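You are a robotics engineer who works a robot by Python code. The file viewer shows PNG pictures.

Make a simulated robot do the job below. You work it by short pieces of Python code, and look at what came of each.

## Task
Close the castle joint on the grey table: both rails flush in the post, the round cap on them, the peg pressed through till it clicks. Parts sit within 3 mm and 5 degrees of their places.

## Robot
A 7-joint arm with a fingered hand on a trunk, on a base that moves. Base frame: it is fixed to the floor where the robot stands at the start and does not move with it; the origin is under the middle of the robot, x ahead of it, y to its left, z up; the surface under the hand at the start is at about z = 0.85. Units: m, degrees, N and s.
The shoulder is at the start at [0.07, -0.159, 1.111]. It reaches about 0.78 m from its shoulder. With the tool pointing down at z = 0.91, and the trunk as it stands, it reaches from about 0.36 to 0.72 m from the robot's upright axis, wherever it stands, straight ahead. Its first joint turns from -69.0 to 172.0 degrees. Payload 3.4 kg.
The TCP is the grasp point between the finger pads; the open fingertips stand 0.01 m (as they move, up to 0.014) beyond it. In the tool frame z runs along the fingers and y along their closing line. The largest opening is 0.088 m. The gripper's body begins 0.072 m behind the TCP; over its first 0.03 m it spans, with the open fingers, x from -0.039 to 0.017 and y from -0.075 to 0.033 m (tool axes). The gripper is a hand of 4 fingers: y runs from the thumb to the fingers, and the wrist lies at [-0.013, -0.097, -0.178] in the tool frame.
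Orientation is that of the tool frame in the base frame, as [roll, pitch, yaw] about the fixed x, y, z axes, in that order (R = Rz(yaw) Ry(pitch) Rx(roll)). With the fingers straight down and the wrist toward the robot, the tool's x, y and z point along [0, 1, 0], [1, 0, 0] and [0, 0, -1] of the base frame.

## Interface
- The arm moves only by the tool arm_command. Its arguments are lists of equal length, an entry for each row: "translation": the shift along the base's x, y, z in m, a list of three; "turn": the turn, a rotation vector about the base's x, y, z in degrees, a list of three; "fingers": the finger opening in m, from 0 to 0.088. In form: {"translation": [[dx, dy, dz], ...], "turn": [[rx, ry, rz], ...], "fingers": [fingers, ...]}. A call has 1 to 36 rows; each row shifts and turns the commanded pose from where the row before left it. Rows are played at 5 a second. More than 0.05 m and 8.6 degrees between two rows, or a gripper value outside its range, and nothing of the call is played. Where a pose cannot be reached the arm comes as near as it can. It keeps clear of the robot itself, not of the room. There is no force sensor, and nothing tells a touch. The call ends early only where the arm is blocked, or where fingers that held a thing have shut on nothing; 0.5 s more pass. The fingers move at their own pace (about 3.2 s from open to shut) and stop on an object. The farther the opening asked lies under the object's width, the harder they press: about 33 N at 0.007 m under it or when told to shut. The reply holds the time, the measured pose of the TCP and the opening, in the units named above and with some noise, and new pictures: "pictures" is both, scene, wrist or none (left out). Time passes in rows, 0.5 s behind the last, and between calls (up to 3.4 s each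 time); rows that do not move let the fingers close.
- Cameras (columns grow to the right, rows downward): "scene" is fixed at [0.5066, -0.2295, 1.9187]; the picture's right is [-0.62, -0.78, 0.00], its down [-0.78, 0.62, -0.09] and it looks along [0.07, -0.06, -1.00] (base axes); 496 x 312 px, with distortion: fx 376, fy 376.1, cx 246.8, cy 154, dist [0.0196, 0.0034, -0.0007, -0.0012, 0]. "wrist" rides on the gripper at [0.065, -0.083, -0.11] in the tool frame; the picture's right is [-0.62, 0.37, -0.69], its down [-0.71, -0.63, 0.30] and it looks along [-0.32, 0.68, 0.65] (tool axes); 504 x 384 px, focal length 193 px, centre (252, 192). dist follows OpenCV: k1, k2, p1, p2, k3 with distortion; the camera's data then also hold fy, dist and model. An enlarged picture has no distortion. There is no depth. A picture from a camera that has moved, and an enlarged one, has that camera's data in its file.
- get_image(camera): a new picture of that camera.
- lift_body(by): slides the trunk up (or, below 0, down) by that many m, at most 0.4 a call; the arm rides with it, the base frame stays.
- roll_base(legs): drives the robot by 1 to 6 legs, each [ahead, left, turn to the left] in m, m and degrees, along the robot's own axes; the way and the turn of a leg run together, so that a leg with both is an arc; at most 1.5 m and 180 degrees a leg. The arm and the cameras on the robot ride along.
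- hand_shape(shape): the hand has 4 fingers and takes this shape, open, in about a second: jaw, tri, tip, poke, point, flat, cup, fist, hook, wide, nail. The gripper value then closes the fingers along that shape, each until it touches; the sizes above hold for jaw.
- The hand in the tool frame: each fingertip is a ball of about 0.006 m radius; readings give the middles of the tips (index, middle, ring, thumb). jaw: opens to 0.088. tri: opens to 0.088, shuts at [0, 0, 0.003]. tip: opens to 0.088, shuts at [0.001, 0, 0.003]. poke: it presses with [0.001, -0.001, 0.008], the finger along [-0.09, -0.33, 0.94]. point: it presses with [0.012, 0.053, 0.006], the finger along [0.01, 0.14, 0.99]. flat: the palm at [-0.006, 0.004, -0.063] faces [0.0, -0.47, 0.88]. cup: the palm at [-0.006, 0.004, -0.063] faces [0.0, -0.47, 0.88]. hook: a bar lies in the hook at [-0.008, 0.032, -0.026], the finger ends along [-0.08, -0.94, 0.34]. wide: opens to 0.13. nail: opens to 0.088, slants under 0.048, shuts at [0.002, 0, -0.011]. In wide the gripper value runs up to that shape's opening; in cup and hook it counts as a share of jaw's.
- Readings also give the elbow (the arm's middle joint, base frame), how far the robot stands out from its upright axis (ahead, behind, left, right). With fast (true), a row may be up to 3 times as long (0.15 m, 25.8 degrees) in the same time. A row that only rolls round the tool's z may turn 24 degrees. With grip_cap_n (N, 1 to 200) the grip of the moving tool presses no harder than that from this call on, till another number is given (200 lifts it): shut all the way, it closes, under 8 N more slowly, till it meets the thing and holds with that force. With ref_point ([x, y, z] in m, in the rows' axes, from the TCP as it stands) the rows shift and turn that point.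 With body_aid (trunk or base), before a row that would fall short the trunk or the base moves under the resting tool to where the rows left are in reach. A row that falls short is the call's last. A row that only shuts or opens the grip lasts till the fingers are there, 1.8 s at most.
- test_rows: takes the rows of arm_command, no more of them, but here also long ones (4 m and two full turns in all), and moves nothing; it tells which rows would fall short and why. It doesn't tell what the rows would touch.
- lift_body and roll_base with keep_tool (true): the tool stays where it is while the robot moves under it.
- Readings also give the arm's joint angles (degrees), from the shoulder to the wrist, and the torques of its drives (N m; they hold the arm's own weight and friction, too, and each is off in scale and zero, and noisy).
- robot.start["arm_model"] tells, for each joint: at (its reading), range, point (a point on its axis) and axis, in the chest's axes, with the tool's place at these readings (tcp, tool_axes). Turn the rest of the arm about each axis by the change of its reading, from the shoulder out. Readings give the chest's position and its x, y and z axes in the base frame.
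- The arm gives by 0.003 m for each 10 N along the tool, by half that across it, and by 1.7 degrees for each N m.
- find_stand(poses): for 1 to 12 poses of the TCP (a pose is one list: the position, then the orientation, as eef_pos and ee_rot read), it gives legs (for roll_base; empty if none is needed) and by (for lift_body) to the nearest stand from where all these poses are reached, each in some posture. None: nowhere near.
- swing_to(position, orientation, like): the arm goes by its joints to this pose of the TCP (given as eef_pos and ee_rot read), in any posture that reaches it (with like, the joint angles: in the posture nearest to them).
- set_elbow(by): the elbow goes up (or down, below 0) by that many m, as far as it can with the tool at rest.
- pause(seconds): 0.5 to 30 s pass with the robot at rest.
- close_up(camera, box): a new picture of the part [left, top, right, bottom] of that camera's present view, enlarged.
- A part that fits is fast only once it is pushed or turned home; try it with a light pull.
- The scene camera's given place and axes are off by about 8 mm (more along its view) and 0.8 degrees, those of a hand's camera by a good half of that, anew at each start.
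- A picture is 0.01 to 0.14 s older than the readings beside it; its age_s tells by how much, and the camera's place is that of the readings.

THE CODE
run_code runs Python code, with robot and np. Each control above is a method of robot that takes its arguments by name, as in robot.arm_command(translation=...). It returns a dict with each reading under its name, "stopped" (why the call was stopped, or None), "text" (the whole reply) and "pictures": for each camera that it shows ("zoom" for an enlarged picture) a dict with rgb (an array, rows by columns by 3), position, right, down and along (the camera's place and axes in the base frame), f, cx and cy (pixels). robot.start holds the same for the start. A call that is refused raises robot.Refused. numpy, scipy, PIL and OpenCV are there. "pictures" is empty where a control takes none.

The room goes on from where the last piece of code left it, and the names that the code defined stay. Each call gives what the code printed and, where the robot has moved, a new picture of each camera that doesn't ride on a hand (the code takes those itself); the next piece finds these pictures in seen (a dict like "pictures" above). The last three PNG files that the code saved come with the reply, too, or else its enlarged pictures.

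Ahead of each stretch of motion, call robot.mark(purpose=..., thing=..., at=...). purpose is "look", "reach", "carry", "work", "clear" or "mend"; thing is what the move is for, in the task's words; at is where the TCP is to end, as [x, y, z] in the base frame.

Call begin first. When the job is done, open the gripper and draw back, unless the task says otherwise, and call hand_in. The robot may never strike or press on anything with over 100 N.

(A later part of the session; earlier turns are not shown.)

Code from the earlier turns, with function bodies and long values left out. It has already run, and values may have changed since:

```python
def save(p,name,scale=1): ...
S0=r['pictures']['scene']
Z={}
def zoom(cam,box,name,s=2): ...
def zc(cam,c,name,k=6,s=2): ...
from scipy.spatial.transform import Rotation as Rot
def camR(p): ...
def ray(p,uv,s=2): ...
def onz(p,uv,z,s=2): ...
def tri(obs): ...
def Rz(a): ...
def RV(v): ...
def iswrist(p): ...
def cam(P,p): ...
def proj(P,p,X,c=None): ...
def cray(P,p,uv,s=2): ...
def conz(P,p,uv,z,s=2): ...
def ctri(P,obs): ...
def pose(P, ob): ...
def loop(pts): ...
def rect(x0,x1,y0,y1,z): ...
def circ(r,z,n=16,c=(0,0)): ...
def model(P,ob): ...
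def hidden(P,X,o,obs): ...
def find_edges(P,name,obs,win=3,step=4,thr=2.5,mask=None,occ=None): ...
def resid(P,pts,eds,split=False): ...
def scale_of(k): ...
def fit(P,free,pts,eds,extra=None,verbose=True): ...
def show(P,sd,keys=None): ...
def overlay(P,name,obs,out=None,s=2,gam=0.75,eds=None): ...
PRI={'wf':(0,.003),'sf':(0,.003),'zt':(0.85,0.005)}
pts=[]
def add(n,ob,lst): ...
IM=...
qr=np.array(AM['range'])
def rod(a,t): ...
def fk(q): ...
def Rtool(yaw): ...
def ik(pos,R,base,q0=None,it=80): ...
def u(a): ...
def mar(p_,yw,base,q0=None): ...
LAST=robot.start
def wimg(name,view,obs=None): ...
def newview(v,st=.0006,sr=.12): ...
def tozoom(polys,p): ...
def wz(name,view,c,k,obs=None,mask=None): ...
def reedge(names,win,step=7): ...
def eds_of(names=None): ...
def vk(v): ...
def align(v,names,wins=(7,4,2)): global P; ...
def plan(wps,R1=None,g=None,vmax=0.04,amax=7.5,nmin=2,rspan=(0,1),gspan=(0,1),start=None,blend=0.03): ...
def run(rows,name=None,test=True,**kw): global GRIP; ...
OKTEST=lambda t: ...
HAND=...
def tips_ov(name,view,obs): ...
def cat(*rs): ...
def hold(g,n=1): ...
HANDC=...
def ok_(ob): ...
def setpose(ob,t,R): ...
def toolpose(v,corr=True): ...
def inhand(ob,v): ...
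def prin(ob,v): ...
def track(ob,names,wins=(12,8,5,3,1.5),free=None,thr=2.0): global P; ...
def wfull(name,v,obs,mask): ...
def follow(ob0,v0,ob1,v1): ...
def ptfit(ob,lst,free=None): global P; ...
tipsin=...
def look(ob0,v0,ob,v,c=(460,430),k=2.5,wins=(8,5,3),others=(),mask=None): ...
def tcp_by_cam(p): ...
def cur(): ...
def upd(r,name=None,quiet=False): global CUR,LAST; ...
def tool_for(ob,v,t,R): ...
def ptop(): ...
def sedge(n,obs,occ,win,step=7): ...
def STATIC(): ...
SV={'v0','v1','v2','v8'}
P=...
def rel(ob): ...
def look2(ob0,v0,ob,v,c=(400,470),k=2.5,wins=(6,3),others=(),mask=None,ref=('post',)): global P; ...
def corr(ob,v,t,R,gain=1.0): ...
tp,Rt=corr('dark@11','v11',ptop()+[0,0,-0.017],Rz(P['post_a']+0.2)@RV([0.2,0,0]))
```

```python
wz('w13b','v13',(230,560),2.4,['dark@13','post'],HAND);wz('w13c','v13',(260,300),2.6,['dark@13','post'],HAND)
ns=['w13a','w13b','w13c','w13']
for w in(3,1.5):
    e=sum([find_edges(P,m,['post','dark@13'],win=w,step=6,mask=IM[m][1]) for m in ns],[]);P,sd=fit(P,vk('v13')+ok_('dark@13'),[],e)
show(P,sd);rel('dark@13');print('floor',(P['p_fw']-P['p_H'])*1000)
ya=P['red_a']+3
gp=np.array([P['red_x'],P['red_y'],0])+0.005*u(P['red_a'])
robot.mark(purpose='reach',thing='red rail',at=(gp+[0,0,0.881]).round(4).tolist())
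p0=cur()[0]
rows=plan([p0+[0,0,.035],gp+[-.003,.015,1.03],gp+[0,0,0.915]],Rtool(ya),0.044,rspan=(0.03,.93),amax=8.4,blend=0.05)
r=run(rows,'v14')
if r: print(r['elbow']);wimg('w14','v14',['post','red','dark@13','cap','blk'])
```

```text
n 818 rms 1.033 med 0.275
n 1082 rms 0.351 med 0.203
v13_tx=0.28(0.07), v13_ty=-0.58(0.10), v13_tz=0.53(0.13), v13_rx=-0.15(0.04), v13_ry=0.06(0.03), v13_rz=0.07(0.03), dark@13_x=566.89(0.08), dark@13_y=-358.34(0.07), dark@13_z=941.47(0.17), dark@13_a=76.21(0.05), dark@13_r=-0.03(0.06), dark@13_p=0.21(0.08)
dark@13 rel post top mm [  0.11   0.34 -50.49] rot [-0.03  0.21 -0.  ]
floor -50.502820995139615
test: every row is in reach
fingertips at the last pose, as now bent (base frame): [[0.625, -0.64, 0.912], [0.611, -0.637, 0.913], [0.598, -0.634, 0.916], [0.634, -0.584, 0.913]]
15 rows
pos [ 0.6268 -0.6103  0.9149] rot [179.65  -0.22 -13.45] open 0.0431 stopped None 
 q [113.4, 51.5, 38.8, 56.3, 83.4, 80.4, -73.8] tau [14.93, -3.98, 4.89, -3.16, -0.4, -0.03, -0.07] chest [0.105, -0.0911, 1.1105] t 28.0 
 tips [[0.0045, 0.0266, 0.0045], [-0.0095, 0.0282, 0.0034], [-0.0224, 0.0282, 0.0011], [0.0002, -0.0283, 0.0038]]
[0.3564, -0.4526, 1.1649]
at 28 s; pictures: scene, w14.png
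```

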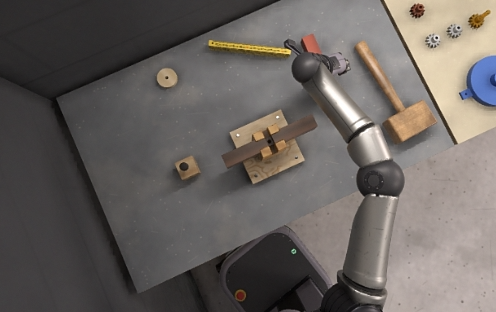

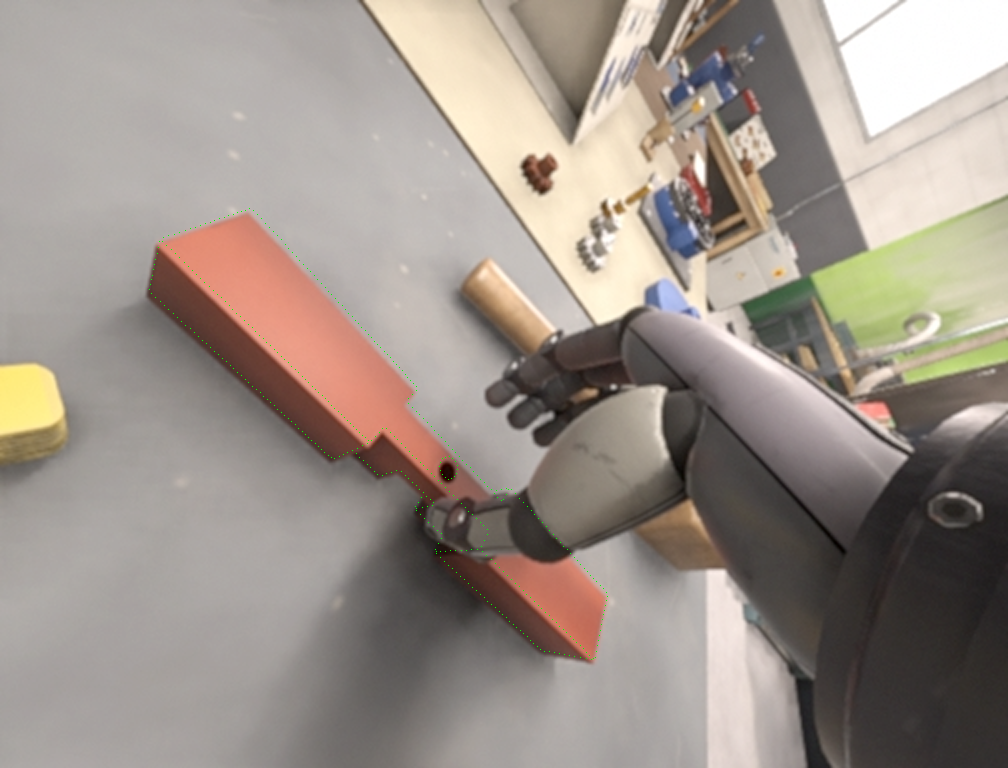

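```python
HANDM=[[(478,385),(545,325),(640,298),(760,335),(910,425),(1008,395),(1008,768),(805,768),(810,685),(720,580),(675,515),(560,572),(470,570),(412,540),(418,495),(455,488),(520,485),(535,450),(490,415)]]
wz('w14a','v14',(300,350),2.7,['red'],HANDM);wz('w14b','v14',(470,540),2.8,['red'],HANDM)
SV.add('v14')
for v in SV:
    for k in vk(v):PRI[k]=(0,.0006 if k[-2]=='t' else .09)
align('v14',['w14a','w14b'],(6,3,2))
P,sd=fit(P,STATIC(),pts,eds_of());show(P,sd,[k for k in sd if k[0] in 'vwsz' or k[:3] in('pos','red','cap','blk')])
prin('red','v14')
p,Rt=toolpose('v14');gp=np.array([P['red_x'],P['red_y'],P['zt']+0.0287])+0.005*u(P['red_a'])
r=run(cat(plan([cur()[0]+gp-p],Rtool(ya),0.036,vmax=0.015),hold(0.036),hold(0.0),hold(0.0)),'v15')
if r:
    setpose('red@15',pose(P,'red')[0],Rz(P['red_a']-3));wfull('w15','v15',['red@15'],HANDC);wz('w15a','v15',(460,430),2.5,['red@15'],HANDC)
    track('red@15',['w15'],(12,8,6,3,1.5));track('red@15',['w15','w15a'],(3,1.5));prin('red@15','v15');tipsin('red@15','v15');tips_ov('w15a','v15',['red@15']);overlay(P,'w15',['red@15'])
```

```text
n 153 rms 1.928 med 0.313
n 464 rms 0.331 med 0.126
n 461 rms 0.32 med 0.129
v14_tx=0.27(0.06), v14_ty=-1.92(0.06), v14_tz=0.67(0.07), v14_rx=-0.10(0.06), v14_ry=0.10(0.05), v14_rz=-0.07(0.03)
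n 5610 rms 0.36 med 0.171
zt=851.97(3.04), wf=0.72(0.55), sf=-2.66(2.52), post_x=568.00(0.49), post_y=-357.52(0.51), post_a=76.20(0.13), red_x=622.39(0.68), red_y=-608.84(0.67), red_a=-16.31(0.13), blk_x=655.64(0.80), blk_y=-147.52(0.79), blk_a=76.07(0.13), cap_x=900.38(0.99), cap_y=-257.29(1.09), stx=1.19(0.71), srx=0.43(0.02), wtx=1.77(2.13), wrx=-0.45(0.09), sty=-0.52(0.75), sry=0.26(0.03), wty=0.83(1.20), wry=0.40(0.06), stz=4.70(4.21), srz=0.08(0.12), wtz=1.15(2.09), wrz=0.56(0.09), v0_tx=-0.27(0.38), v0_rx=0.05(0.04), v0_ty=-0.33(0.37), v0_ry=0.05(0.05), v0_tz=0.07(0.34), v0_rz=-0.04(0.04), v1_tx=0.65(0.35), v1_rx=-0.06(0.04), v1_ty=0.03(0.35), v1_ry=0.02(0.04), v1_tz=-0.07(0.33), v1_rz=0.01(0.04), v2_tx=-0.24(0.42), v2_rx=0.04(0.04), v2_ty=0.69(0.41), v2_ry=-0.08(0.04), v2_tz=-0.29(0.32), v2_rz=-0.01(0.04), v8_tx=0.28(0.48), v8_rx=-0.03(0.04), v8_ty=0.27(0.44), v8_ry=0.04(0.04), v8_tz=-0.09(0.28), v8_rz=0.04(0.04), v14_tx=0.06(0.58), v14_rx=-0.03(0.06), v14_ty=-0.13(0.58), v14_ry=0.05(0.05), v14_tz=0.49(0.34), v14_rz=-0.05(0.05)
red in hand mm [-4.9  -0.92 63.35] rot [ 0.39  0.18 -2.8 ]
test: every row is in reach
fingertips at the last pose, as now bent (base frame): [[0.626, -0.64, 0.877], [0.611, -0.637, 0.878], [0.598, -0.634, 0.881], [0.634, -0.584, 0.878]]
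7 rows
pos [ 0.627  -0.6131  0.8804] rot [179.73   0.34 -13.33] open 0.0073 stopped None 
 q [107.9, 50.3, 39.2, 53.5, 84.7, 76.9, -73.1] tau [15.69, -2.97, 4.65, -3.42, -0.38, 0.04, 0.11] chest [0.105, -0.0911, 1.1105] t 31.1 
 tips [[0.0047, 0.01, 0.0032], [-0.0103, 0.0097, 0.0032], [-0.0229, 0.0082, 0.0005], [0.0021, -0.0115, 0.002]]
n 212 rms 0.262 med 0.107
red@15_x=622.00(0.13), red@15_y=-610.63(0.15), red@15_z=850.93(0.17), red@15_a=-20.41(0.09), red@15_r=-0.58(0.22), red@15_p=-0.06(0.12)
n 472 rms 0.309 med 0.166
red@15_x=622.11(0.07), red@15_y=-610.34(0.06), red@15_z=851.08(0.10), red@15_a=-20.41(0.05), red@15_r=-0.01(0.08), red@15_p=-0.04(0.07)
red@15 in hand mm [-5.24 -1.66 29.32] rot [ 0.28 -0.36 -7.08]
tips in red@15 [[11.5, -10.2, 26.1], [-3.5, -11.8, 26.2], [-16.1, -11.8, 29.0], [6.2, 10.8, 27.2]]
at 31 s; pictures: scene, ov_w15a.png, ov_w15.png
```

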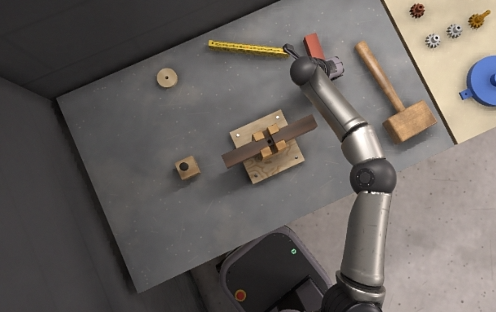

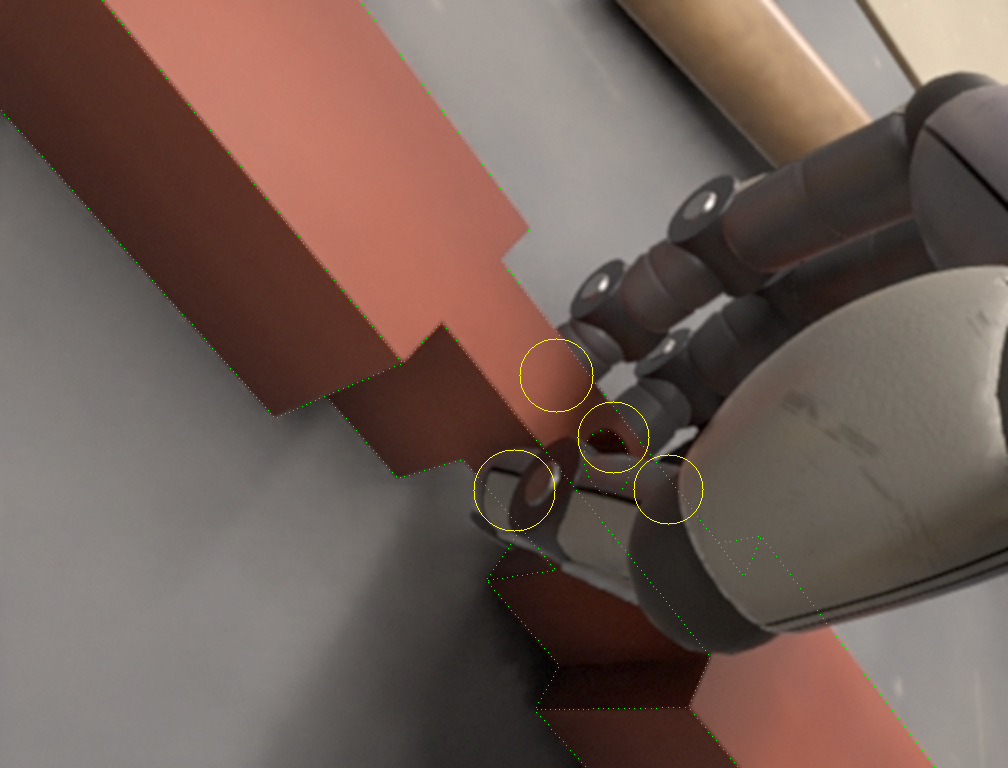

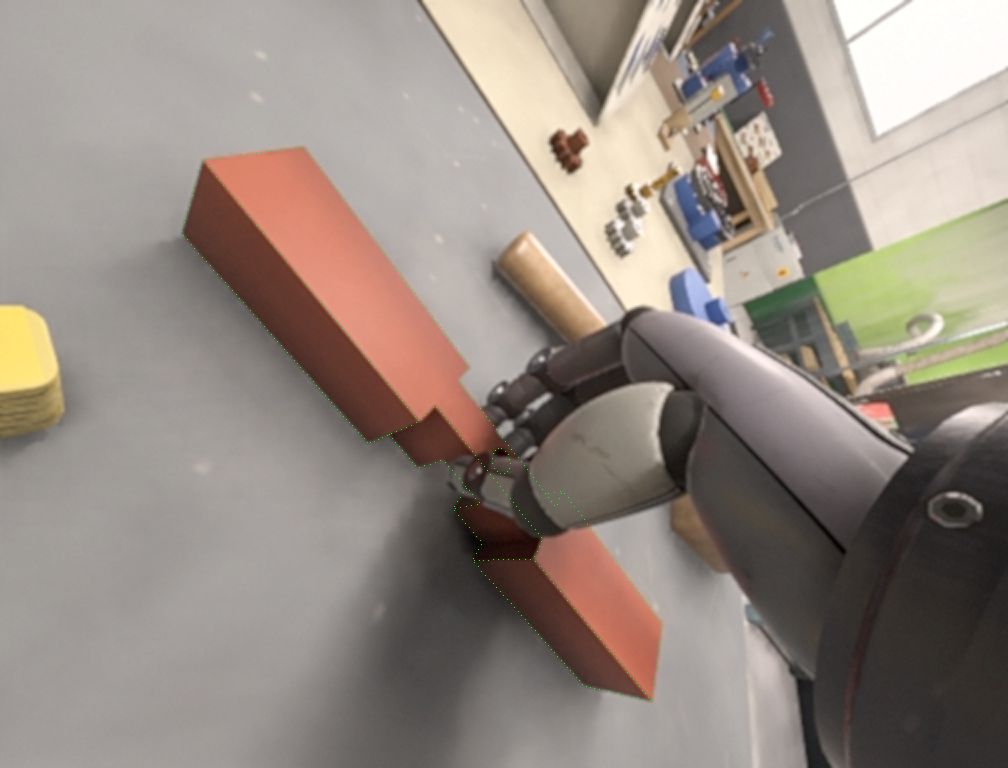

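```python
# keep the seated dark rail tied to the updated post
setpose('dark@13',np.array([P['post_x'],P['post_y'],P['zt']+P['p_fw']])+Rz(P['post_a'])@[.0001,.0003,0],Rz(P['post_a']))
tp,Rt=tool_for('red@15','v15',ptop()+[0,0,0.009],Rz(P['post_a']-90-1.5));print(tp,Rot.from_matrix(Rt).as_euler('xyz',degrees=True))
p0=cur()[0]
robot.mark(purpose='carry',thing='red rail',at=(tp-[0,0,.026]).round(4).tolist())
rows=plan([[p0[0],p0[1],1.055],tp+[0.001,-0.005,0.022],tp],Rt,vmax=0.033,rspan=(.2,.9),blend=0.055)
r=run(rows,'v16')
if r:
    follow('red@15','v15','red@16','v16');wfull('w16','v16',['red@16','post','dark@13'],HANDC);overlay(P,'w16',['red@16','post','dark@13'])
    look2('red@15','v15','red@16','v16',wins=(12,8,5,3),others=['dark@13'])
```

```text
[ 0.5732 -0.3598  1.0305] [179.7413   0.3787  -8.2196]
test: every row is in reach
fingertips at the last pose, as now bent (base frame): [[0.577, -0.37, 1.029], [0.562, -0.366, 1.029], [0.549, -0.364, 1.032], [0.576, -0.347, 1.03]]
15 rows
pos [ 0.5707 -0.3592  1.0312] rot [179.77   0.12  -8.35] open 0.007 stopped None 
 q [142.1, 39.9, 37.9, 100.4, 100.5, 101.2, -43.1] tau [12.89, -4.11, 6.5, -3.42, -0.4, 0.26, 0.11] chest [0.106, -0.0904, 1.1117] t 34.6 
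 tips [[0.0057, 0.0101, 0.0025], [-0.0074, 0.0084, 0.0033], [-0.0229, 0.0082, 0.0005], [0.0021, -0.0115, 0.002]]
n 213 rms 0.575 med 0.248
red@16_x=565.91(0.14), red@16_y=-357.22(0.16), red@16_z=1001.57(0.18), red@16_a=-15.27(0.09), red@16_r=0.43(0.23), red@16_p=-0.07(0.12)
n 363 rms 0.459 med 0.325
v16_tx=1.31(0.09), v16_ty=1.05(0.13), v16_tz=1.15(0.19), v16_rx=-0.06(0.05), v16_ry=0.07(0.03), v16_rz=0.01(0.05)
n 444 rms 0.421 med 0.331
red@16_x=567.26(0.07), red@16_y=-355.73(0.07), red@16_z=1002.97(0.11), red@16_a=-15.32(0.05), red@16_r=1.14(0.09), red@16_p=0.10(0.08)
red@16 in hand mm [-4.93 -1.91 29.37] rot [ 1.46 -0.12 -6.97]
tips in red@16 [[12.0, -9.9, 27.1], [-1.2, -9.9, 26.3], [-16.6, -11.5, 29.2], [5.8, 11.1, 27.1]]
red@16 rel post top mm [-1.14  1.57 10.73] rot [ 1.14  0.09 -1.52]
at 35 s; pictures: scene, ov_w16.png, ov_w16a.png
```

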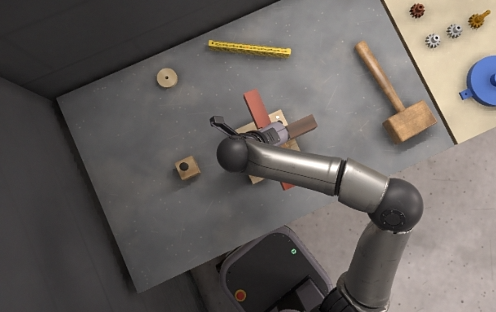

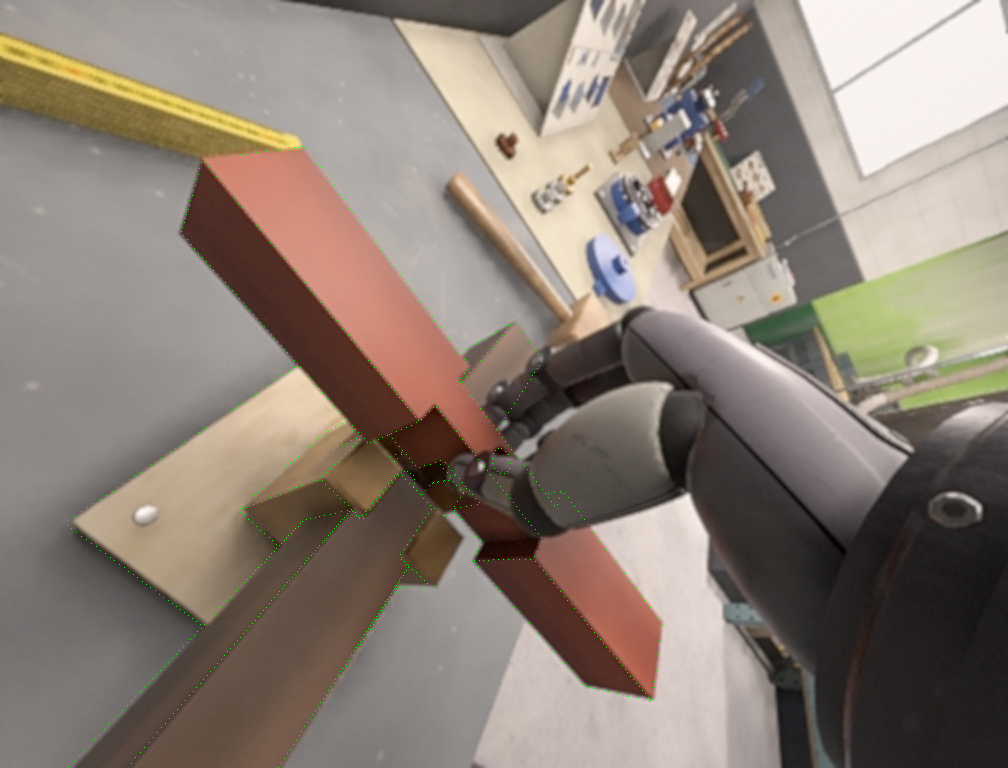

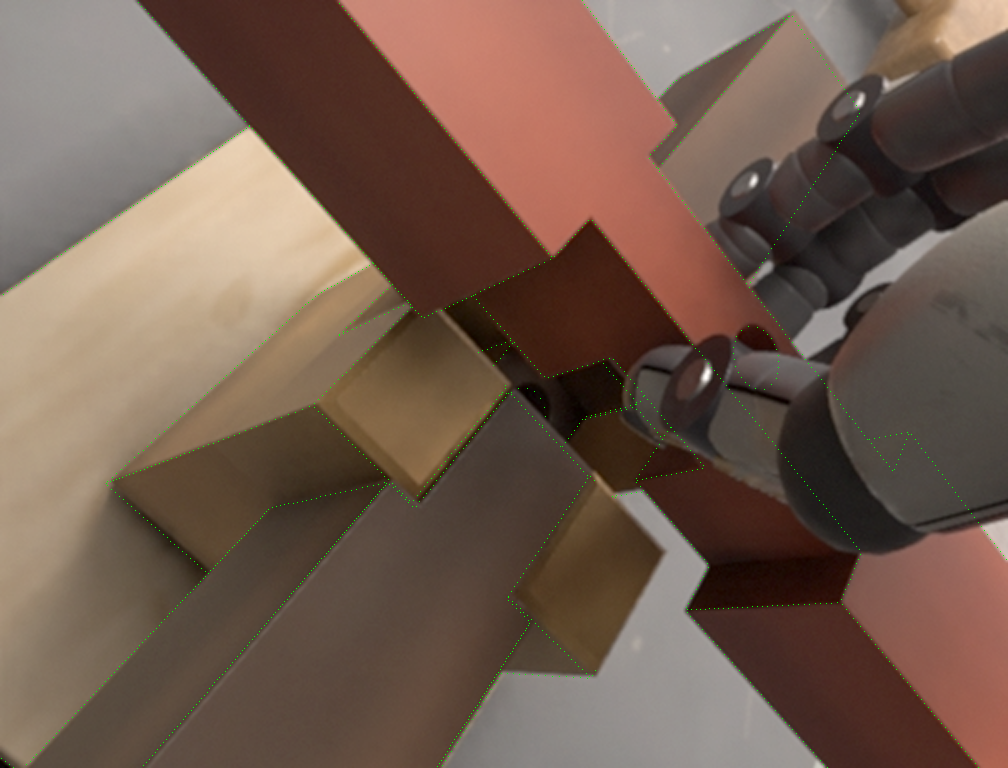

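```python
def joint(ob,v,refs,sname=None,smask=None):
    global P
    n='w'+v[1:];ns=[n,n+'a',n+'b']
    for w in(2.5,1.5):
        e=sum([find_edges(P,m,[ob]+refs,win=w,step=6,mask=IM[m][1]) for m in ns],[])
        if sname:e+=find_edges(P,sname,[ob],win=w,step=3,mask=smask)
        P,sd=fit(P,vk(v)+ok_(ob),[],e,verbose=w<2)
    show(P,sd);rel(ob)
zc('scene',(270,140),'s16',2.8);overlay(P,'s16',['red@16','post','dark@13'])
joint('red@16','v16',['post','dark@13'],'s16',[[(0,215),(992,170),(992,560),(0,560)]])
tp,Rt=corr('red@16','v16',ptop()+[0,0,0.0015],Rz(P['post_a']-90));print(tp-cur()[0],Rot.from_matrix(Rt).as_euler('xyz',degrees=True))
tp[0]-=0.0004
run(plan([tp],Rt,vmax=0.005,nmin=3),'v17',test=False)
look2('red@16','v16','red@17','v17',others=['dark@13'])
zc('scene',(270,140),'s17',2.8);joint('red@17','v17',['post','dark@13'],'s17',[[(0,215),(992,170),(992,560),(0,560)]]);overlay(P,'s17',['red@17','post','dark@13'],'s17.png')
```

```text
s16 (312, 496, 3) 1053.0 182.9 194.8
n 1418 rms 0.405 med 0.202
v16_tx=1.39(0.06), v16_ty=1.38(0.06), v16_tz=0.43(0.12), v16_rx=0.03(0.03), v16_ry=0.04(0.02), v16_rz=-0.10(0.02), red@16_x=567.37(0.07), red@16_y=-355.27(0.07), red@16_z=1002.25(0.15), red@16_a=-15.45(0.05), red@16_r=1.32(0.09), red@16_p=0.13(0.08)
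red@16 rel post top mm [-1.15  2.03 10.01] rot [ 1.32  0.11 -1.65]
[ 0.0008 -0.0014 -0.0085] [178.4437   0.1548  -6.7011]
4 rows
pos [ 0.5735 -0.3607  1.0222] rot [178.89   0.44  -6.43] open 0.007 stopped None 
 q [141.3, 39.9, 37.4, 101.2, 98.7, 100.0, -44.0] tau [13.17, -4.5, 6.66, -3.93, -0.41, 0.26, 0.07] chest [0.1061, -0.0903, 1.1117] t 35.9 
 tips [[0.0057, 0.0101, 0.0025], [-0.0074, 0.0084, 0.0033], [-0.0229, 0.0082, 0.0005], [0.0021, -0.0115, 0.002]]
n 211 rms 0.573 med 0.253
red@17_x=568.34(0.14), red@17_y=-359.15(0.16), red@17_z=992.69(0.18), red@17_a=-13.20(0.09), red@17_r=-0.43(0.23), red@17_p=0.07(0.12)
n 397 rms 0.484 med 0.232
v17_tx=-0.12(0.10), v17_ty=0.43(0.09), v17_tz=-0.63(0.23), v17_rx=-0.15(0.04), v17_ry=-0.08(0.04), v17_rz=-0.05(0.04)
n 448 rms 0.429 med 0.306
red@17_x=568.37(0.07), red@17_y=-358.40(0.07), red@17_z=992.15(0.11), red@17_a=-13.33(0.05), red@17_r=0.28(0.09), red@17_p=0.13(0.08)
red@17 in hand mm [-4.99 -1.9  29.45] rot [ 1.55 -0.15 -6.85]
tips in red@17 [[12.1, -9.9, 27.2], [-1.1, -9.8, 26.4], [-16.5, -11.4, 29.3], [5.9, 11.1, 27.1]]
red@17 rel post top mm [ 0.57 -0.77 -0.09] rot [0.28 0.13 0.47]
s17 (312, 496, 3) 1053.0 182.9 194.8
n 1423 rms 0.426 med 0.198
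v17_tx=-0.01(0.06), v17_ty=0.64(0.06), v17_tz=-0.13(0.11), v17_rx=-0.15(0.03), v17_ry=-0.06(0.03), v17_rz=-0.01(0.02), red@17_x=568.49(0.07), red@17_y=-358.13(0.08), red@17_z=992.68(0.14), red@17_a=-13.32(0.05), red@17_r=0.33(0.09), red@17_p=0.18(0.08)
red@17 rel post top mm [ 0.63 -0.47  0.45] rot [0.33 0.18 0.48]
at 36 s; pictures: scene, ov_s16.png, ov_w17a.png, s17.png
```

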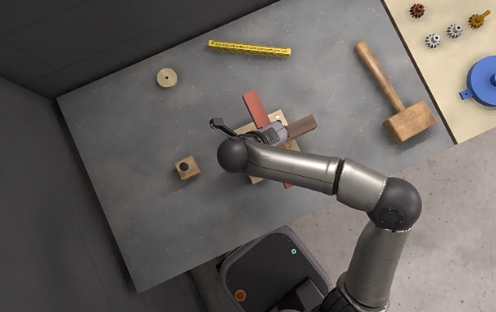

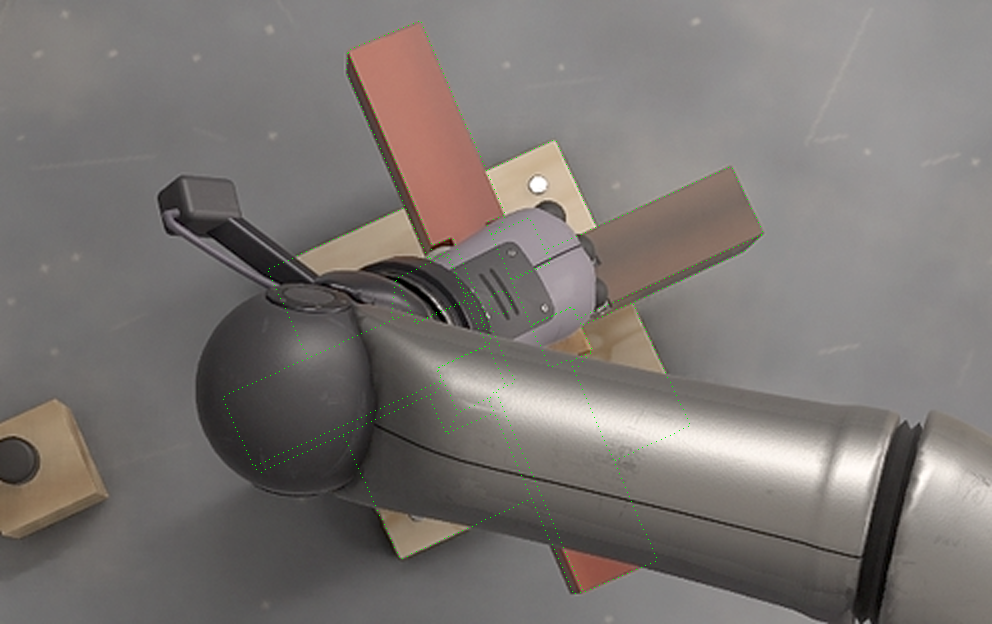

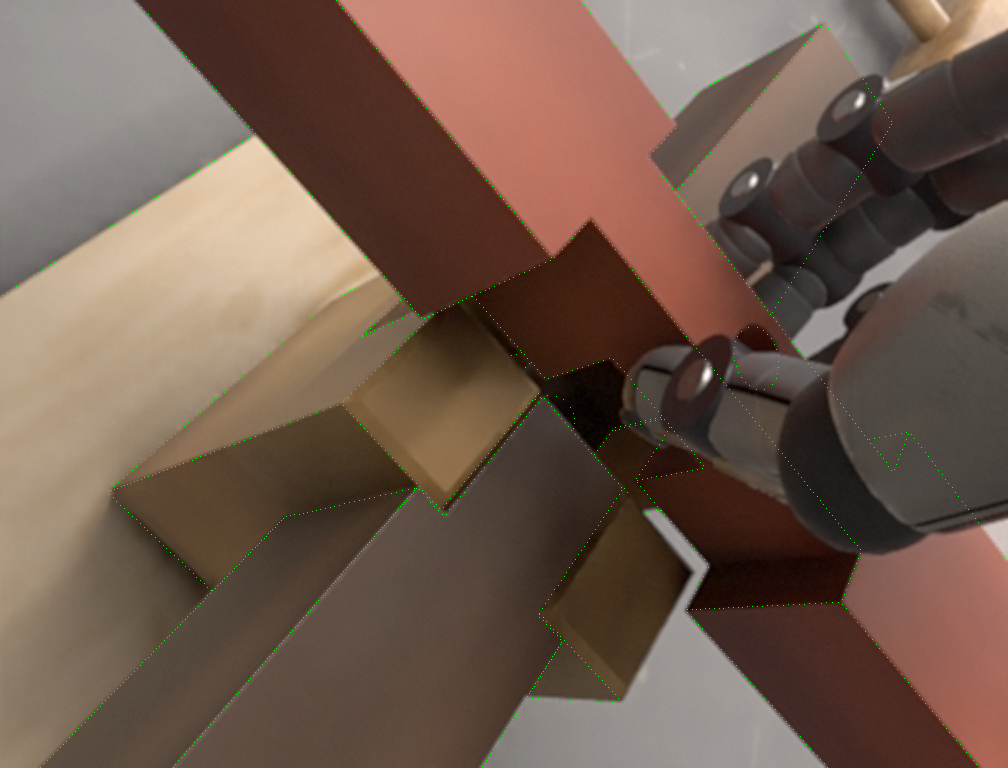

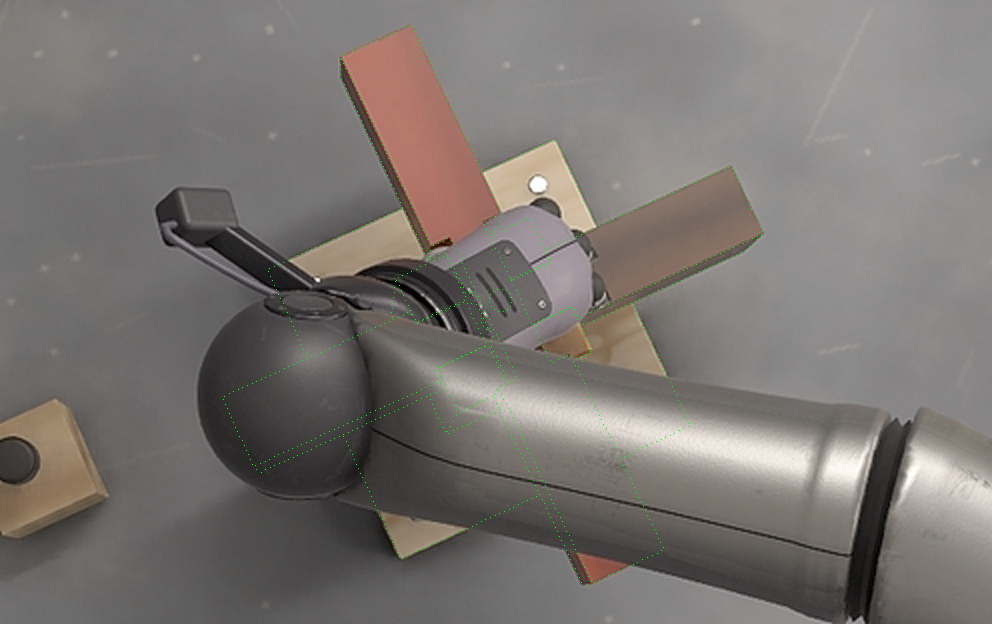

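```python
tp,Rt=corr('red@17','v17',ptop()+[0,0,-0.017],Rz(P['post_a']-90+.15))
p0=cur()[0];tp[:2]=p0[:2]+0.7*(tp-p0)[:2]
run(plan([[tp[0],tp[1],p0[2]-.002],tp],Rt,vmax=0.004,rspan=(0,.3)),'v18',test=False)
look2('red@17','v17','red@18','v18',others=['dark@13'])
```

```text
7 rows
pos [ 0.5729 -0.3605  1.0054] rot [178.54  -0.07  -6.9 ] open 0.007 stopped None 
 q [139.6, 39.7, 36.7, 102.4, 97.9, 98.3, -41.2] tau [13.4, -4.5, 6.76, -3.23, -0.25, -0.01, 0.0] chest [0.1058, -0.0907, 1.1117] t 37.6 
 tips [[0.0057, 0.0101, 0.0025], [-0.0074, 0.0084, 0.0033], [-0.0241, 0.008, -0.001], [0.0021, -0.0115, 0.002]]
n 198 rms 0.421 med 0.229
red@18_x=567.43(0.14), red@18_y=-359.41(0.16), red@18_z=975.88(0.18), red@18_a=-13.56(0.09), red@18_r=-1.25(0.23), red@18_p=-0.06(0.12)
n 322 rms 0.436 med 0.218
v18_tx=-0.10(0.09), v18_ty=0.78(0.12), v18_tz=-0.61(0.22), v18_rx=-0.11(0.05), v18_ry=-0.09(0.04), v18_rz=0.01(0.05)
n 418 rms 0.414 med 0.276
red@18_x=567.57(0.07), red@18_y=-358.32(0.08), red@18_z=975.28(0.12), red@18_a=-13.62(0.06), red@18_r=-0.46(0.09), red@18_p=-0.04(0.08)
red@18 in hand mm [-5.48 -1.57 29.42] rot [ 1.08  0.24 -6.72]
tips in red@18 [[12.3, -9.8, 27.2], [-0.9, -9.6, 26.3], [-17.5, -11.1, 30.5], [6.2, 11.3, 27.2]]
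red@18 rel post top mm [ -0.23  -0.88 -16.95] rot [-0.46 -0.05  0.18]
at 38 s; pictures: scene, ov_w18a.png
```

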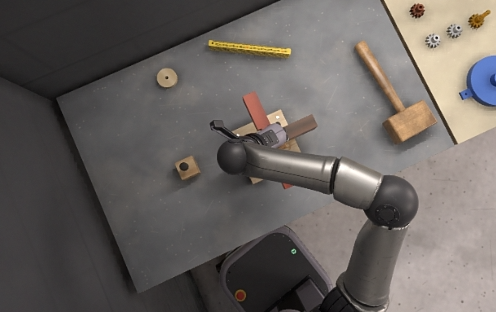

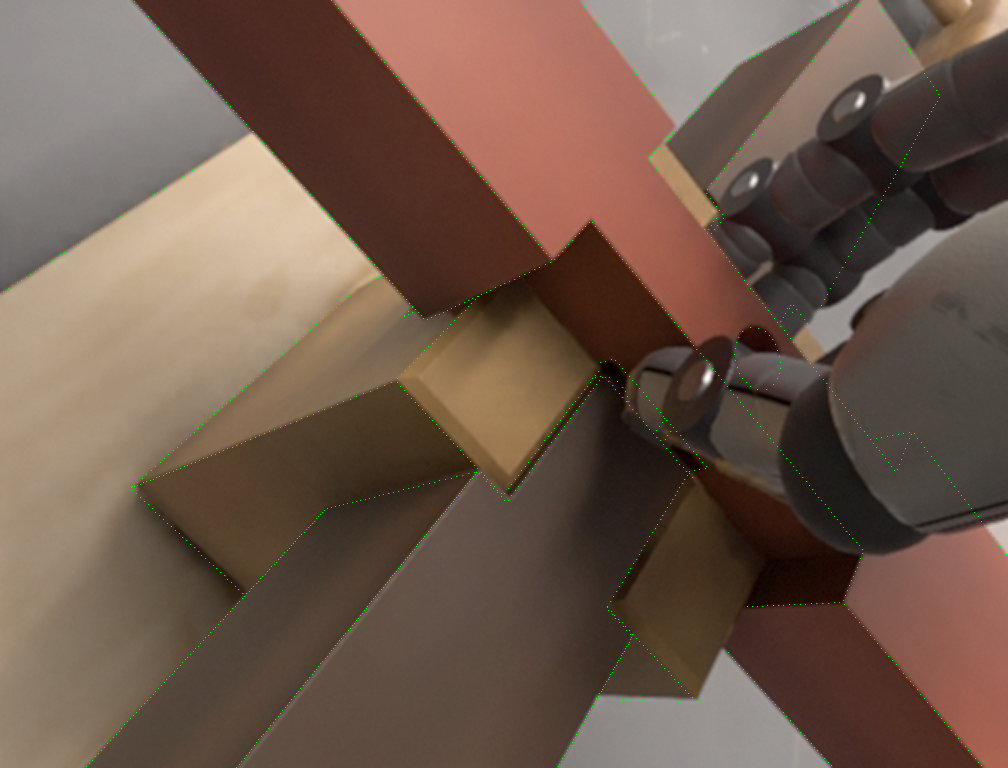

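```python
robot.mark(purpose='clear',thing='red rail',at=cur()[0].round(4).tolist())
run(cat(hold(0.014),hold(0.036)),'v19',test=False)
setpose('red@19',np.array([P['post_x'],P['post_y'],P['zt']+P['p_fn']]),Rz(P['post_a']-90))
obs=['red@19','dark@13','post']
wfull('w19','v19',obs,HANDM);wz('w19a','v19',(420,490),2.5,obs,HANDM);wz('w19b','v19',(230,560),2.4,obs,HANDM)
overlay(P,'w19',obs)
joint('red@19','v19',['post','dark@13']);overlay(P,'w19a',obs);print((P['p_fn']-P['p_H'])*1000)
```

```text
2 rows
pos [ 0.5734 -0.3601  1.0056] rot [178.59  -0.06  -6.86] open 0.0352 stopped None 
 q [139.6, 39.7, 36.7, 102.2, 97.8, 98.3, -41.4] tau [12.87, -3.38, 5.95, -3.49, -0.29, 0.2, 0.06] chest [0.1058, -0.0902, 1.1117] t 39.1 
 tips [[0.0048, 0.0245, 0.0034], [-0.0088, 0.0241, 0.0025], [-0.0241, 0.0238, -0.0007], [-0.0002, -0.0252, 0.0019]]
n 1089 rms 0.409 med 0.216
v19_tx=-0.03(0.06), v19_ty=0.78(0.10), v19_tz=-0.46(0.11), v19_rx=-0.13(0.04), v19_ry=-0.07(0.03), v19_rz=-0.03(0.03), red@19_x=567.86(0.11), red@19_y=-358.61(0.12), red@19_z=955.29(0.21), red@19_a=-13.72(0.07), red@19_r=-0.97(0.16), red@19_p=-0.23(0.11)
red@19 rel post top mm [  0.13  -1.09 -36.94] rot [-0.97 -0.24  0.08]
-36.78047308770195
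at 39 s; pictures: scene, ov_w19.png, ov_w19a.png
```

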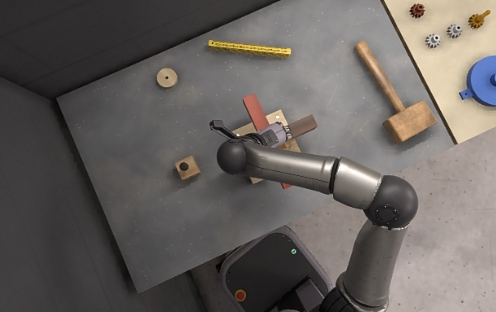

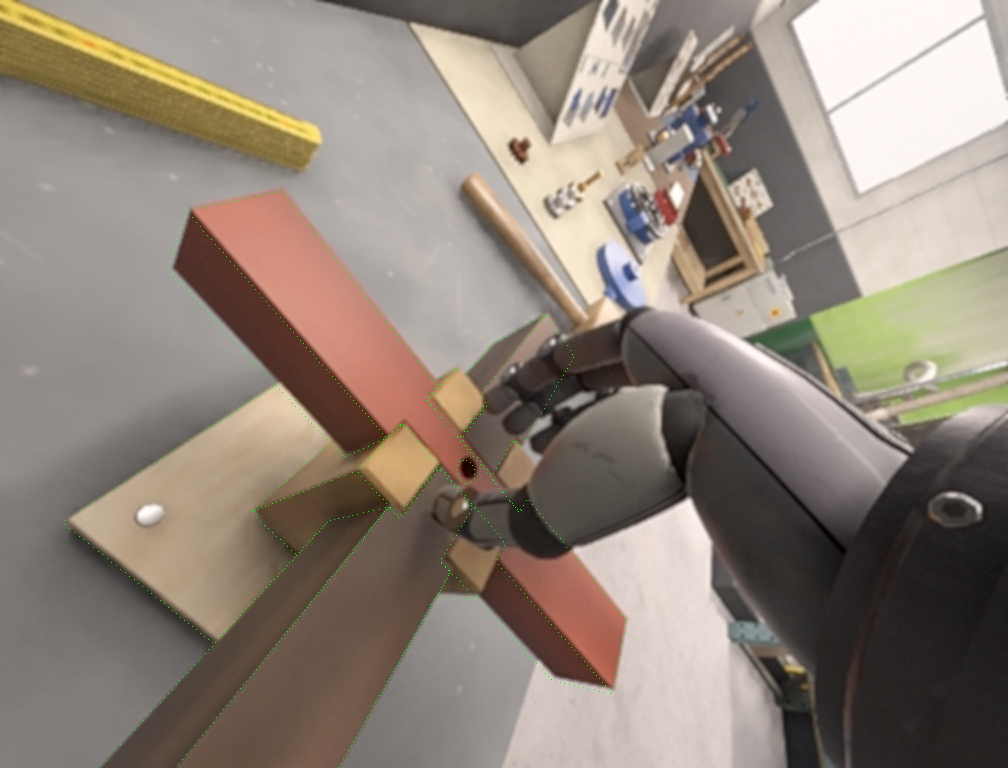

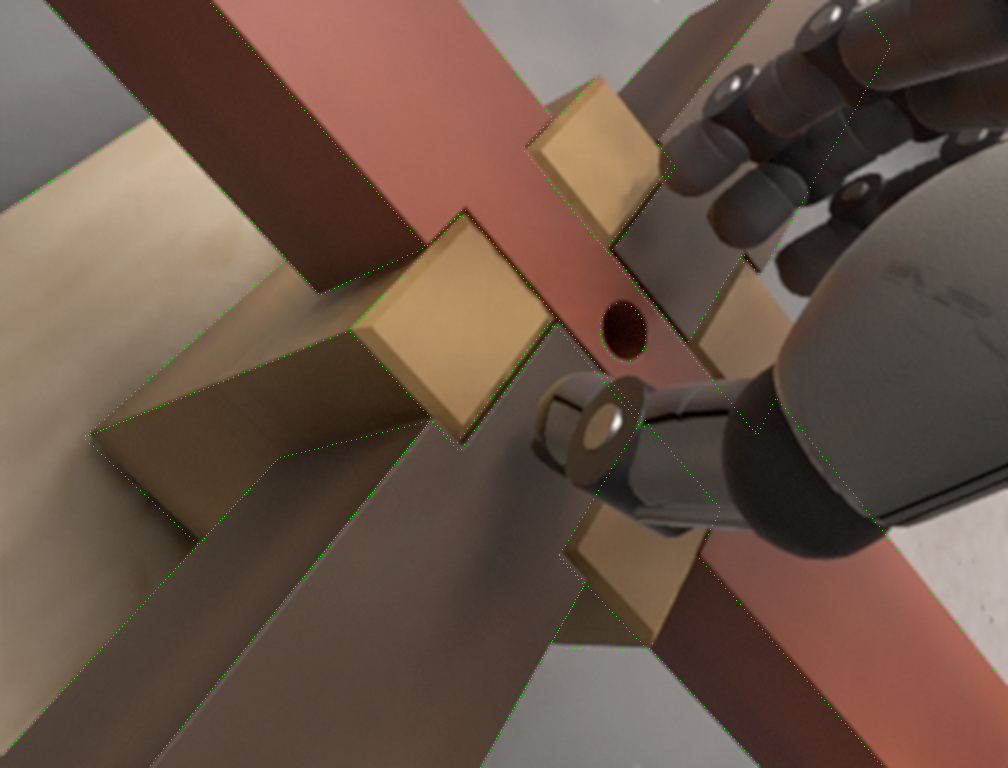

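```python
e1=conz(P,S0,(138,293),0.851,1);e2=conz(P,S0,(455,145),0.851,1);d=(e1-e2)/np.linalg.norm(e1-e2);nn=np.array([d[1],-d[0],0]);print(d,nn,nn@e1,d@e1)
for uv in[(222,450),(255,520),(290,620)]:
    x=conz(P,Z['base'],uv,0);print('wall foot',x,x@d)
capc=np.array([P['cap_x'],P['cap_y'],0.8625]);pc=ptop()
for base in[(0.105,-0.091,30,1.11),(0.105,-0.091,35,1.11),(0.108,-0.07,30,1.11),(0.108,-0.07,34,1.11)]:
    print(base,'edge',(nn@e1-nn[:2]@base[:2]).round(3),[ (yw,ik(capc,Rtool(yw),base)[0].round(0).tolist(),round(ik(capc,Rtool(yw),base)[1],4)) for yw in(65,75)])
    print('    ',[(yw,mar(pc+[0,0,.012],yw,base),mar(pc+[0,0,.115],yw,base),mar(pc+[0,0,.115],yw,base[:3]+(1.2,))) for yw in(45,60,75,90)])
```

```text
[0.2388 0.9711 0.    ] [ 0.9711 -0.2388  0.    ] 0.4183323719587957 0.27875291162989385
wall foot [0.3264 0.2293 0.    ] 0.300623498392309
wall foot [0.2523 0.245  0.    ] 0.2981412479936133
wall foot [0.1549 0.2766 0.    ] 0.30554594992568385
(0.105, -0.091, 30, 1.11) edge 0.295 [(65, [92.0, 45.0, 52.0, 28.0, 97.0, 46.0, -133.0], np.float64(0.0)), (75, [92.0, 49.0, 57.0, 31.0, 98.0, 42.0, -146.0], np.float64(0.0))]
     [(45, ' j4 10', 'X6 j6 0', ' j4 11'), (60, ' j4 10', ' j6 4', ' j4 11'), (75, ' j4 11', ' j6 12', ' j4 12'), (90, ' j4 15', ' j7 18', ' j4 16')]
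(0.105, -0.091, 35, 1.11) edge 0.295 [(65, [97.0, 54.0, 46.0, 36.0, 96.0, 44.0, -129.0], np.float64(0.0)), (75, [97.0, 58.0, 51.0, 38.0, 97.0, 41.0, -143.0], np.float64(0.0))]
     [(45, ' j4 10', ' j6 2', ' j4 11'), (60, ' j4 10', ' j6 9', ' j4 10'), (75, ' j2 10', ' j6 16', ' j2 11'), (90, ' j2 8', ' j7 16', ' j2 9')]
(0.108, -0.07, 30, 1.11) edge 0.297 [(65, [93.0, 48.0, 51.0, 30.0, 97.0, 45.0, -135.0], np.float64(0.0)), (75, [92.0, 51.0, 58.0, 32.0, 98.0, 42.0, -148.0], np.float64(0.0))]
     [(45, ' j4 12', ' j6 0', ' j4 12'), (60, ' j4 12', ' j6 7', ' j4 12'), (75, ' j4 14', ' j6 15', ' j4 14'), (90, ' j2 13', ' j7 14', ' j7 13')]
(0.108, -0.07, 34, 1.11) edge 0.297 [(65, [97.0, 55.0, 46.0, 36.0, 96.0, 44.0, -132.0], np.float64(0.0)), (75, [96.0, 58.0, 53.0, 37.0, 98.0, 41.0, -146.0], np.float64(0.0))]
     [(45, ' j4 11', ' j6 4', ' j4 12'), (60, ' j4 12', ' j6 11', ' j4 12'), (75, ' j2 9', ' j6 17', ' j2 10'), (90, ' j2 7', ' j7 12', ' j2 9')]
at 39 s; pictures: none, as the robot has not moved
```

```python
robot.mark(purpose='reach',thing='round cap',at=capc.round(4).tolist())
p0=cur()[0]
rows=plan([p0+[0,0,.028],[0.755,-0.30,1.02]],Rtool(66),0.088,rspan=(0.04,1),gspan=(.1,1),amax=8.4,blend=0.04)
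r=run(rows,'v20')
if r:
    wimg('w20','v20',['cap','blk'])
    r=robot.roll_base(legs=[[0,0,33]],keep_tool=True);upd(r,'v21');print(r['text'])
```

```text
test: every row is in reach
fingertips at the last pose, as now bent (base frame): [[0.779, -0.305, 1.016], [0.773, -0.318, 1.017], [0.767, -0.331, 1.02], [0.732, -0.29, 1.018]]
12 rows
pos [ 0.7561 -0.2991  1.0179] rot [-179.96   -0.06   66.16] open 0.0876 stopped None 
 q [123.3, 33.2, 49.8, 73.1, 89.5, 59.9, -117.1] tau [16.23, -3.04, 6.31, -3.52, -0.35, -0.3, 0.03] chest [0.1061, -0.0902, 1.1117] t 41.9 
 tips [[0.005, 0.0487, 0.0019], [-0.0087, 0.05, 0.0028], [-0.0229, 0.0508, -0.0002], [-0.0001, -0.0499, 0.0005]]
pos [ 0.7544 -0.302   1.0183] rot [179.79   0.3   65.73] open 0.0876 stopped None 
 q [163.3, 94.4, 36.3, 95.4, 55.6, 89.3, -125.5] tau [7.59, -10.96, 8.43, 0.42, -0.18, -0.27, 0.0] chest [0.1064, -0.0905, 1.1117] t 47.1 
 tips [[0.005, 0.0487, 0.0019], [-0.0087, 0.05, 0.0028], [-0.0229, 0.0508, -0.0002], [-0.0001, -0.0499, 0.0005]]
time_s: 47.1
eef_pos: [0.7553, -0.3029, 1.0193]
ee_rot: [179.7, 0.4, 65.6]
opening: 0.0876
shape: jaw
fingertips: [[0.005, 0.0487, 0.0019], [-0.0087, 0.05, 0.0028], [-0.0229, 0.0508, -0.0002], [-0.0001, -0.0499, 0.0005]]
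joint angles: [163.3, 94.4, 36.3, 95.4, 55.6, 89.3, -125.5]
joint torques: [7.59, -10.96, 8.43, 0.42, -0.18, -0.27, 0.0]
elbow: [0.4155, -0.4089, 1.1032]
trunk travel left (down, up): [-0.734, 0.106]
robot x, y, heading: [0.1058, -0.0889, 32.9]
stands out: [0.47, 0.26, 0.259, 0.597]
chest position: [0.1064, -0.0905, 1.1117]
chest axes: [[0.8408, 0.5414, -0.0001], [-0.5414, 0.8407, 0.0019], [0.0012, -0.0016, 1.0]]
at 47 s; pictures: scene, w20.png
```

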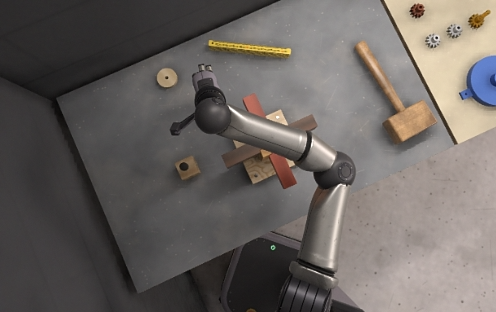

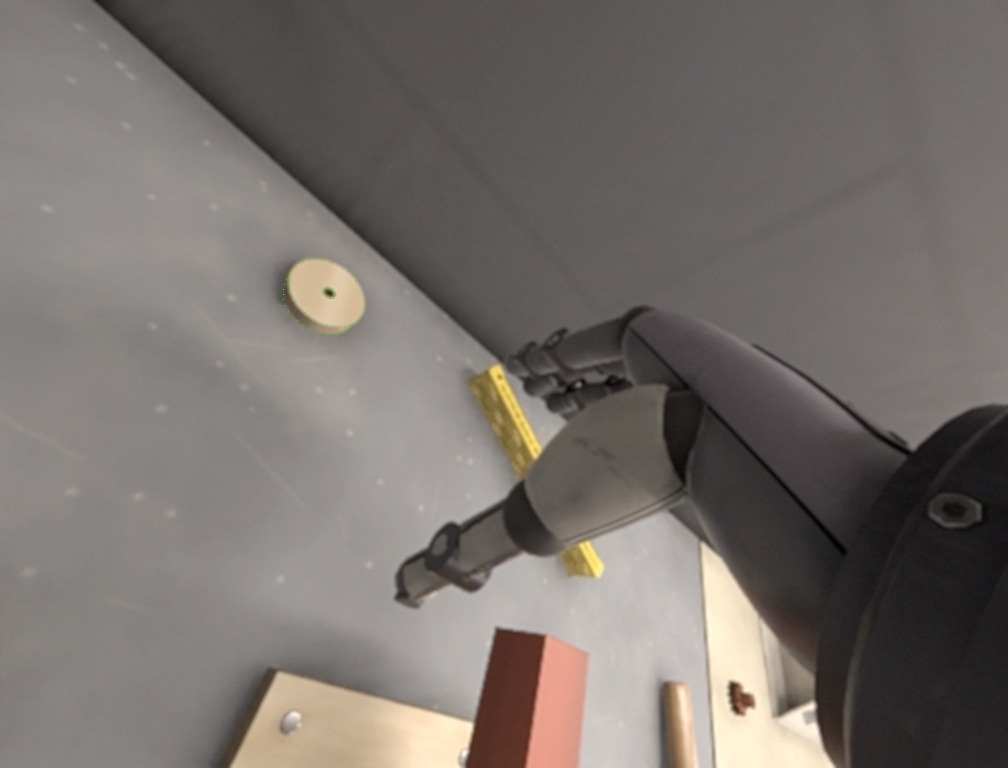

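```python
def basenow():
    c=LAST['chest position'];ax=LAST['chest axes'][0];return (c[0],c[1],np.degrees(np.arctan2(ax[1],ax[0])),c[2])
def sim(rows,q=None,base=None,start=None,every=3):
    base=base or basenow();q=np.array(LAST['joint angles'] if q is None else q,float);p,R=start or cur();Rb=Rz(base[2]);b=np.array([base[0],base[1],base[3]])
    for i,(t,a) in enumerate(zip(rows['translation'],rows['turn'])):
        p=p+t;R=RV(a)@R
        for k in range(12):
            tt,Rr,ps,ax=fk(q);e=np.r_[Rb.T@(p-b)-tt,0.3*Rot.from_matrix(Rb.T@R@Rr.T).as_rotvec()];J=np.r_[np.cross(ax,tt-ps).T,0.3*ax.T]
            q=np.clip(q+np.degrees(0.5*J.T@np.linalg.solve(J@J.T+1e-5*np.eye(6),e)),qr[:,0],qr[:,1])
        if i%every==0 or i==len(rows['turn'])-1:print(i,p.round(3),q.round(0),'elbow',(Rb@ps[3]+b).round(3),np.linalg.norm(e).round(4))
r=upd(robot.hand_shape(shape='tri'),'v22');GRIP=0.088
rows=plan([capc+[0,0,.07],capc],Rtool(68),0.078);sim(rows,every=1);print(robot.test_rows(**rows)['text'])
wimg('w22','v22',['cap']);
```

```text
pos [ 0.7543 -0.3022  1.0184] rot [179.85   0.18  65.73] open 0.0869 stopped None 
 q [163.4, 94.5, 36.3, 95.3, 55.6, 89.3, -125.6] tau [7.07, -11.04, 7.98, 0.65, -0.32, -0.29, 0.06] chest [0.1064, -0.0906, 1.1117] t 48.0 
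 tips [[0.0069, 0.0479, 0.0033], [-0.0069, 0.0492, 0.0027], [-0.0208, -0.0065, -0.0419], [-0.0001, -0.0499, 0.0005]]
0 [ 0.763 -0.3    1.014] [ 162.   92.   34.   93.   57.   86. -124.] elbow [ 0.422 -0.408  1.11 ] 0.0
1 [ 0.788 -0.292  0.999] [ 157.   84.   29.   87.   64.   76. -121.] elbow [ 0.434 -0.396  1.143] 0.0
2 [ 0.821 -0.282  0.979] [ 144.   73.   28.   77.   74.   64. -120.] elbow [ 0.456 -0.366  1.175] 0.0
3 [ 0.854 -0.271  0.96 ] [ 131.   64.   31.   65.   83.   55. -122.] elbow [ 0.482 -0.328  1.182] 0.0
4 [ 0.887 -0.262  0.939] [ 116.   56.   36.   49.   94.   50. -129.] elbow [ 0.507 -0.285  1.167] 0.0
5 [ 0.9   -0.257  0.902] [ 105.   52.   39.   39.  100.   46. -134.] elbow [ 0.52  -0.26   1.139] 0.0
6 [ 0.9   -0.257  0.872] [ 100.   51.   40.   36.  102.   43. -133.] elbow [ 0.522 -0.255  1.123] 0.0
7 [ 0.9   -0.257  0.862] [  98.   50.   41.   35.  103.   42. -134.] elbow [ 0.523 -0.252  1.117] 0.0
every row is in reach
fingertips at the last pose, as now bent (base frame): [[0.948, -0.269, 0.86], [0.944, -0.283, 0.86], [0.887, -0.275, 0.905], [0.854, -0.239, 0.862]]
at 48 s; pictures: scene, w22.png
```

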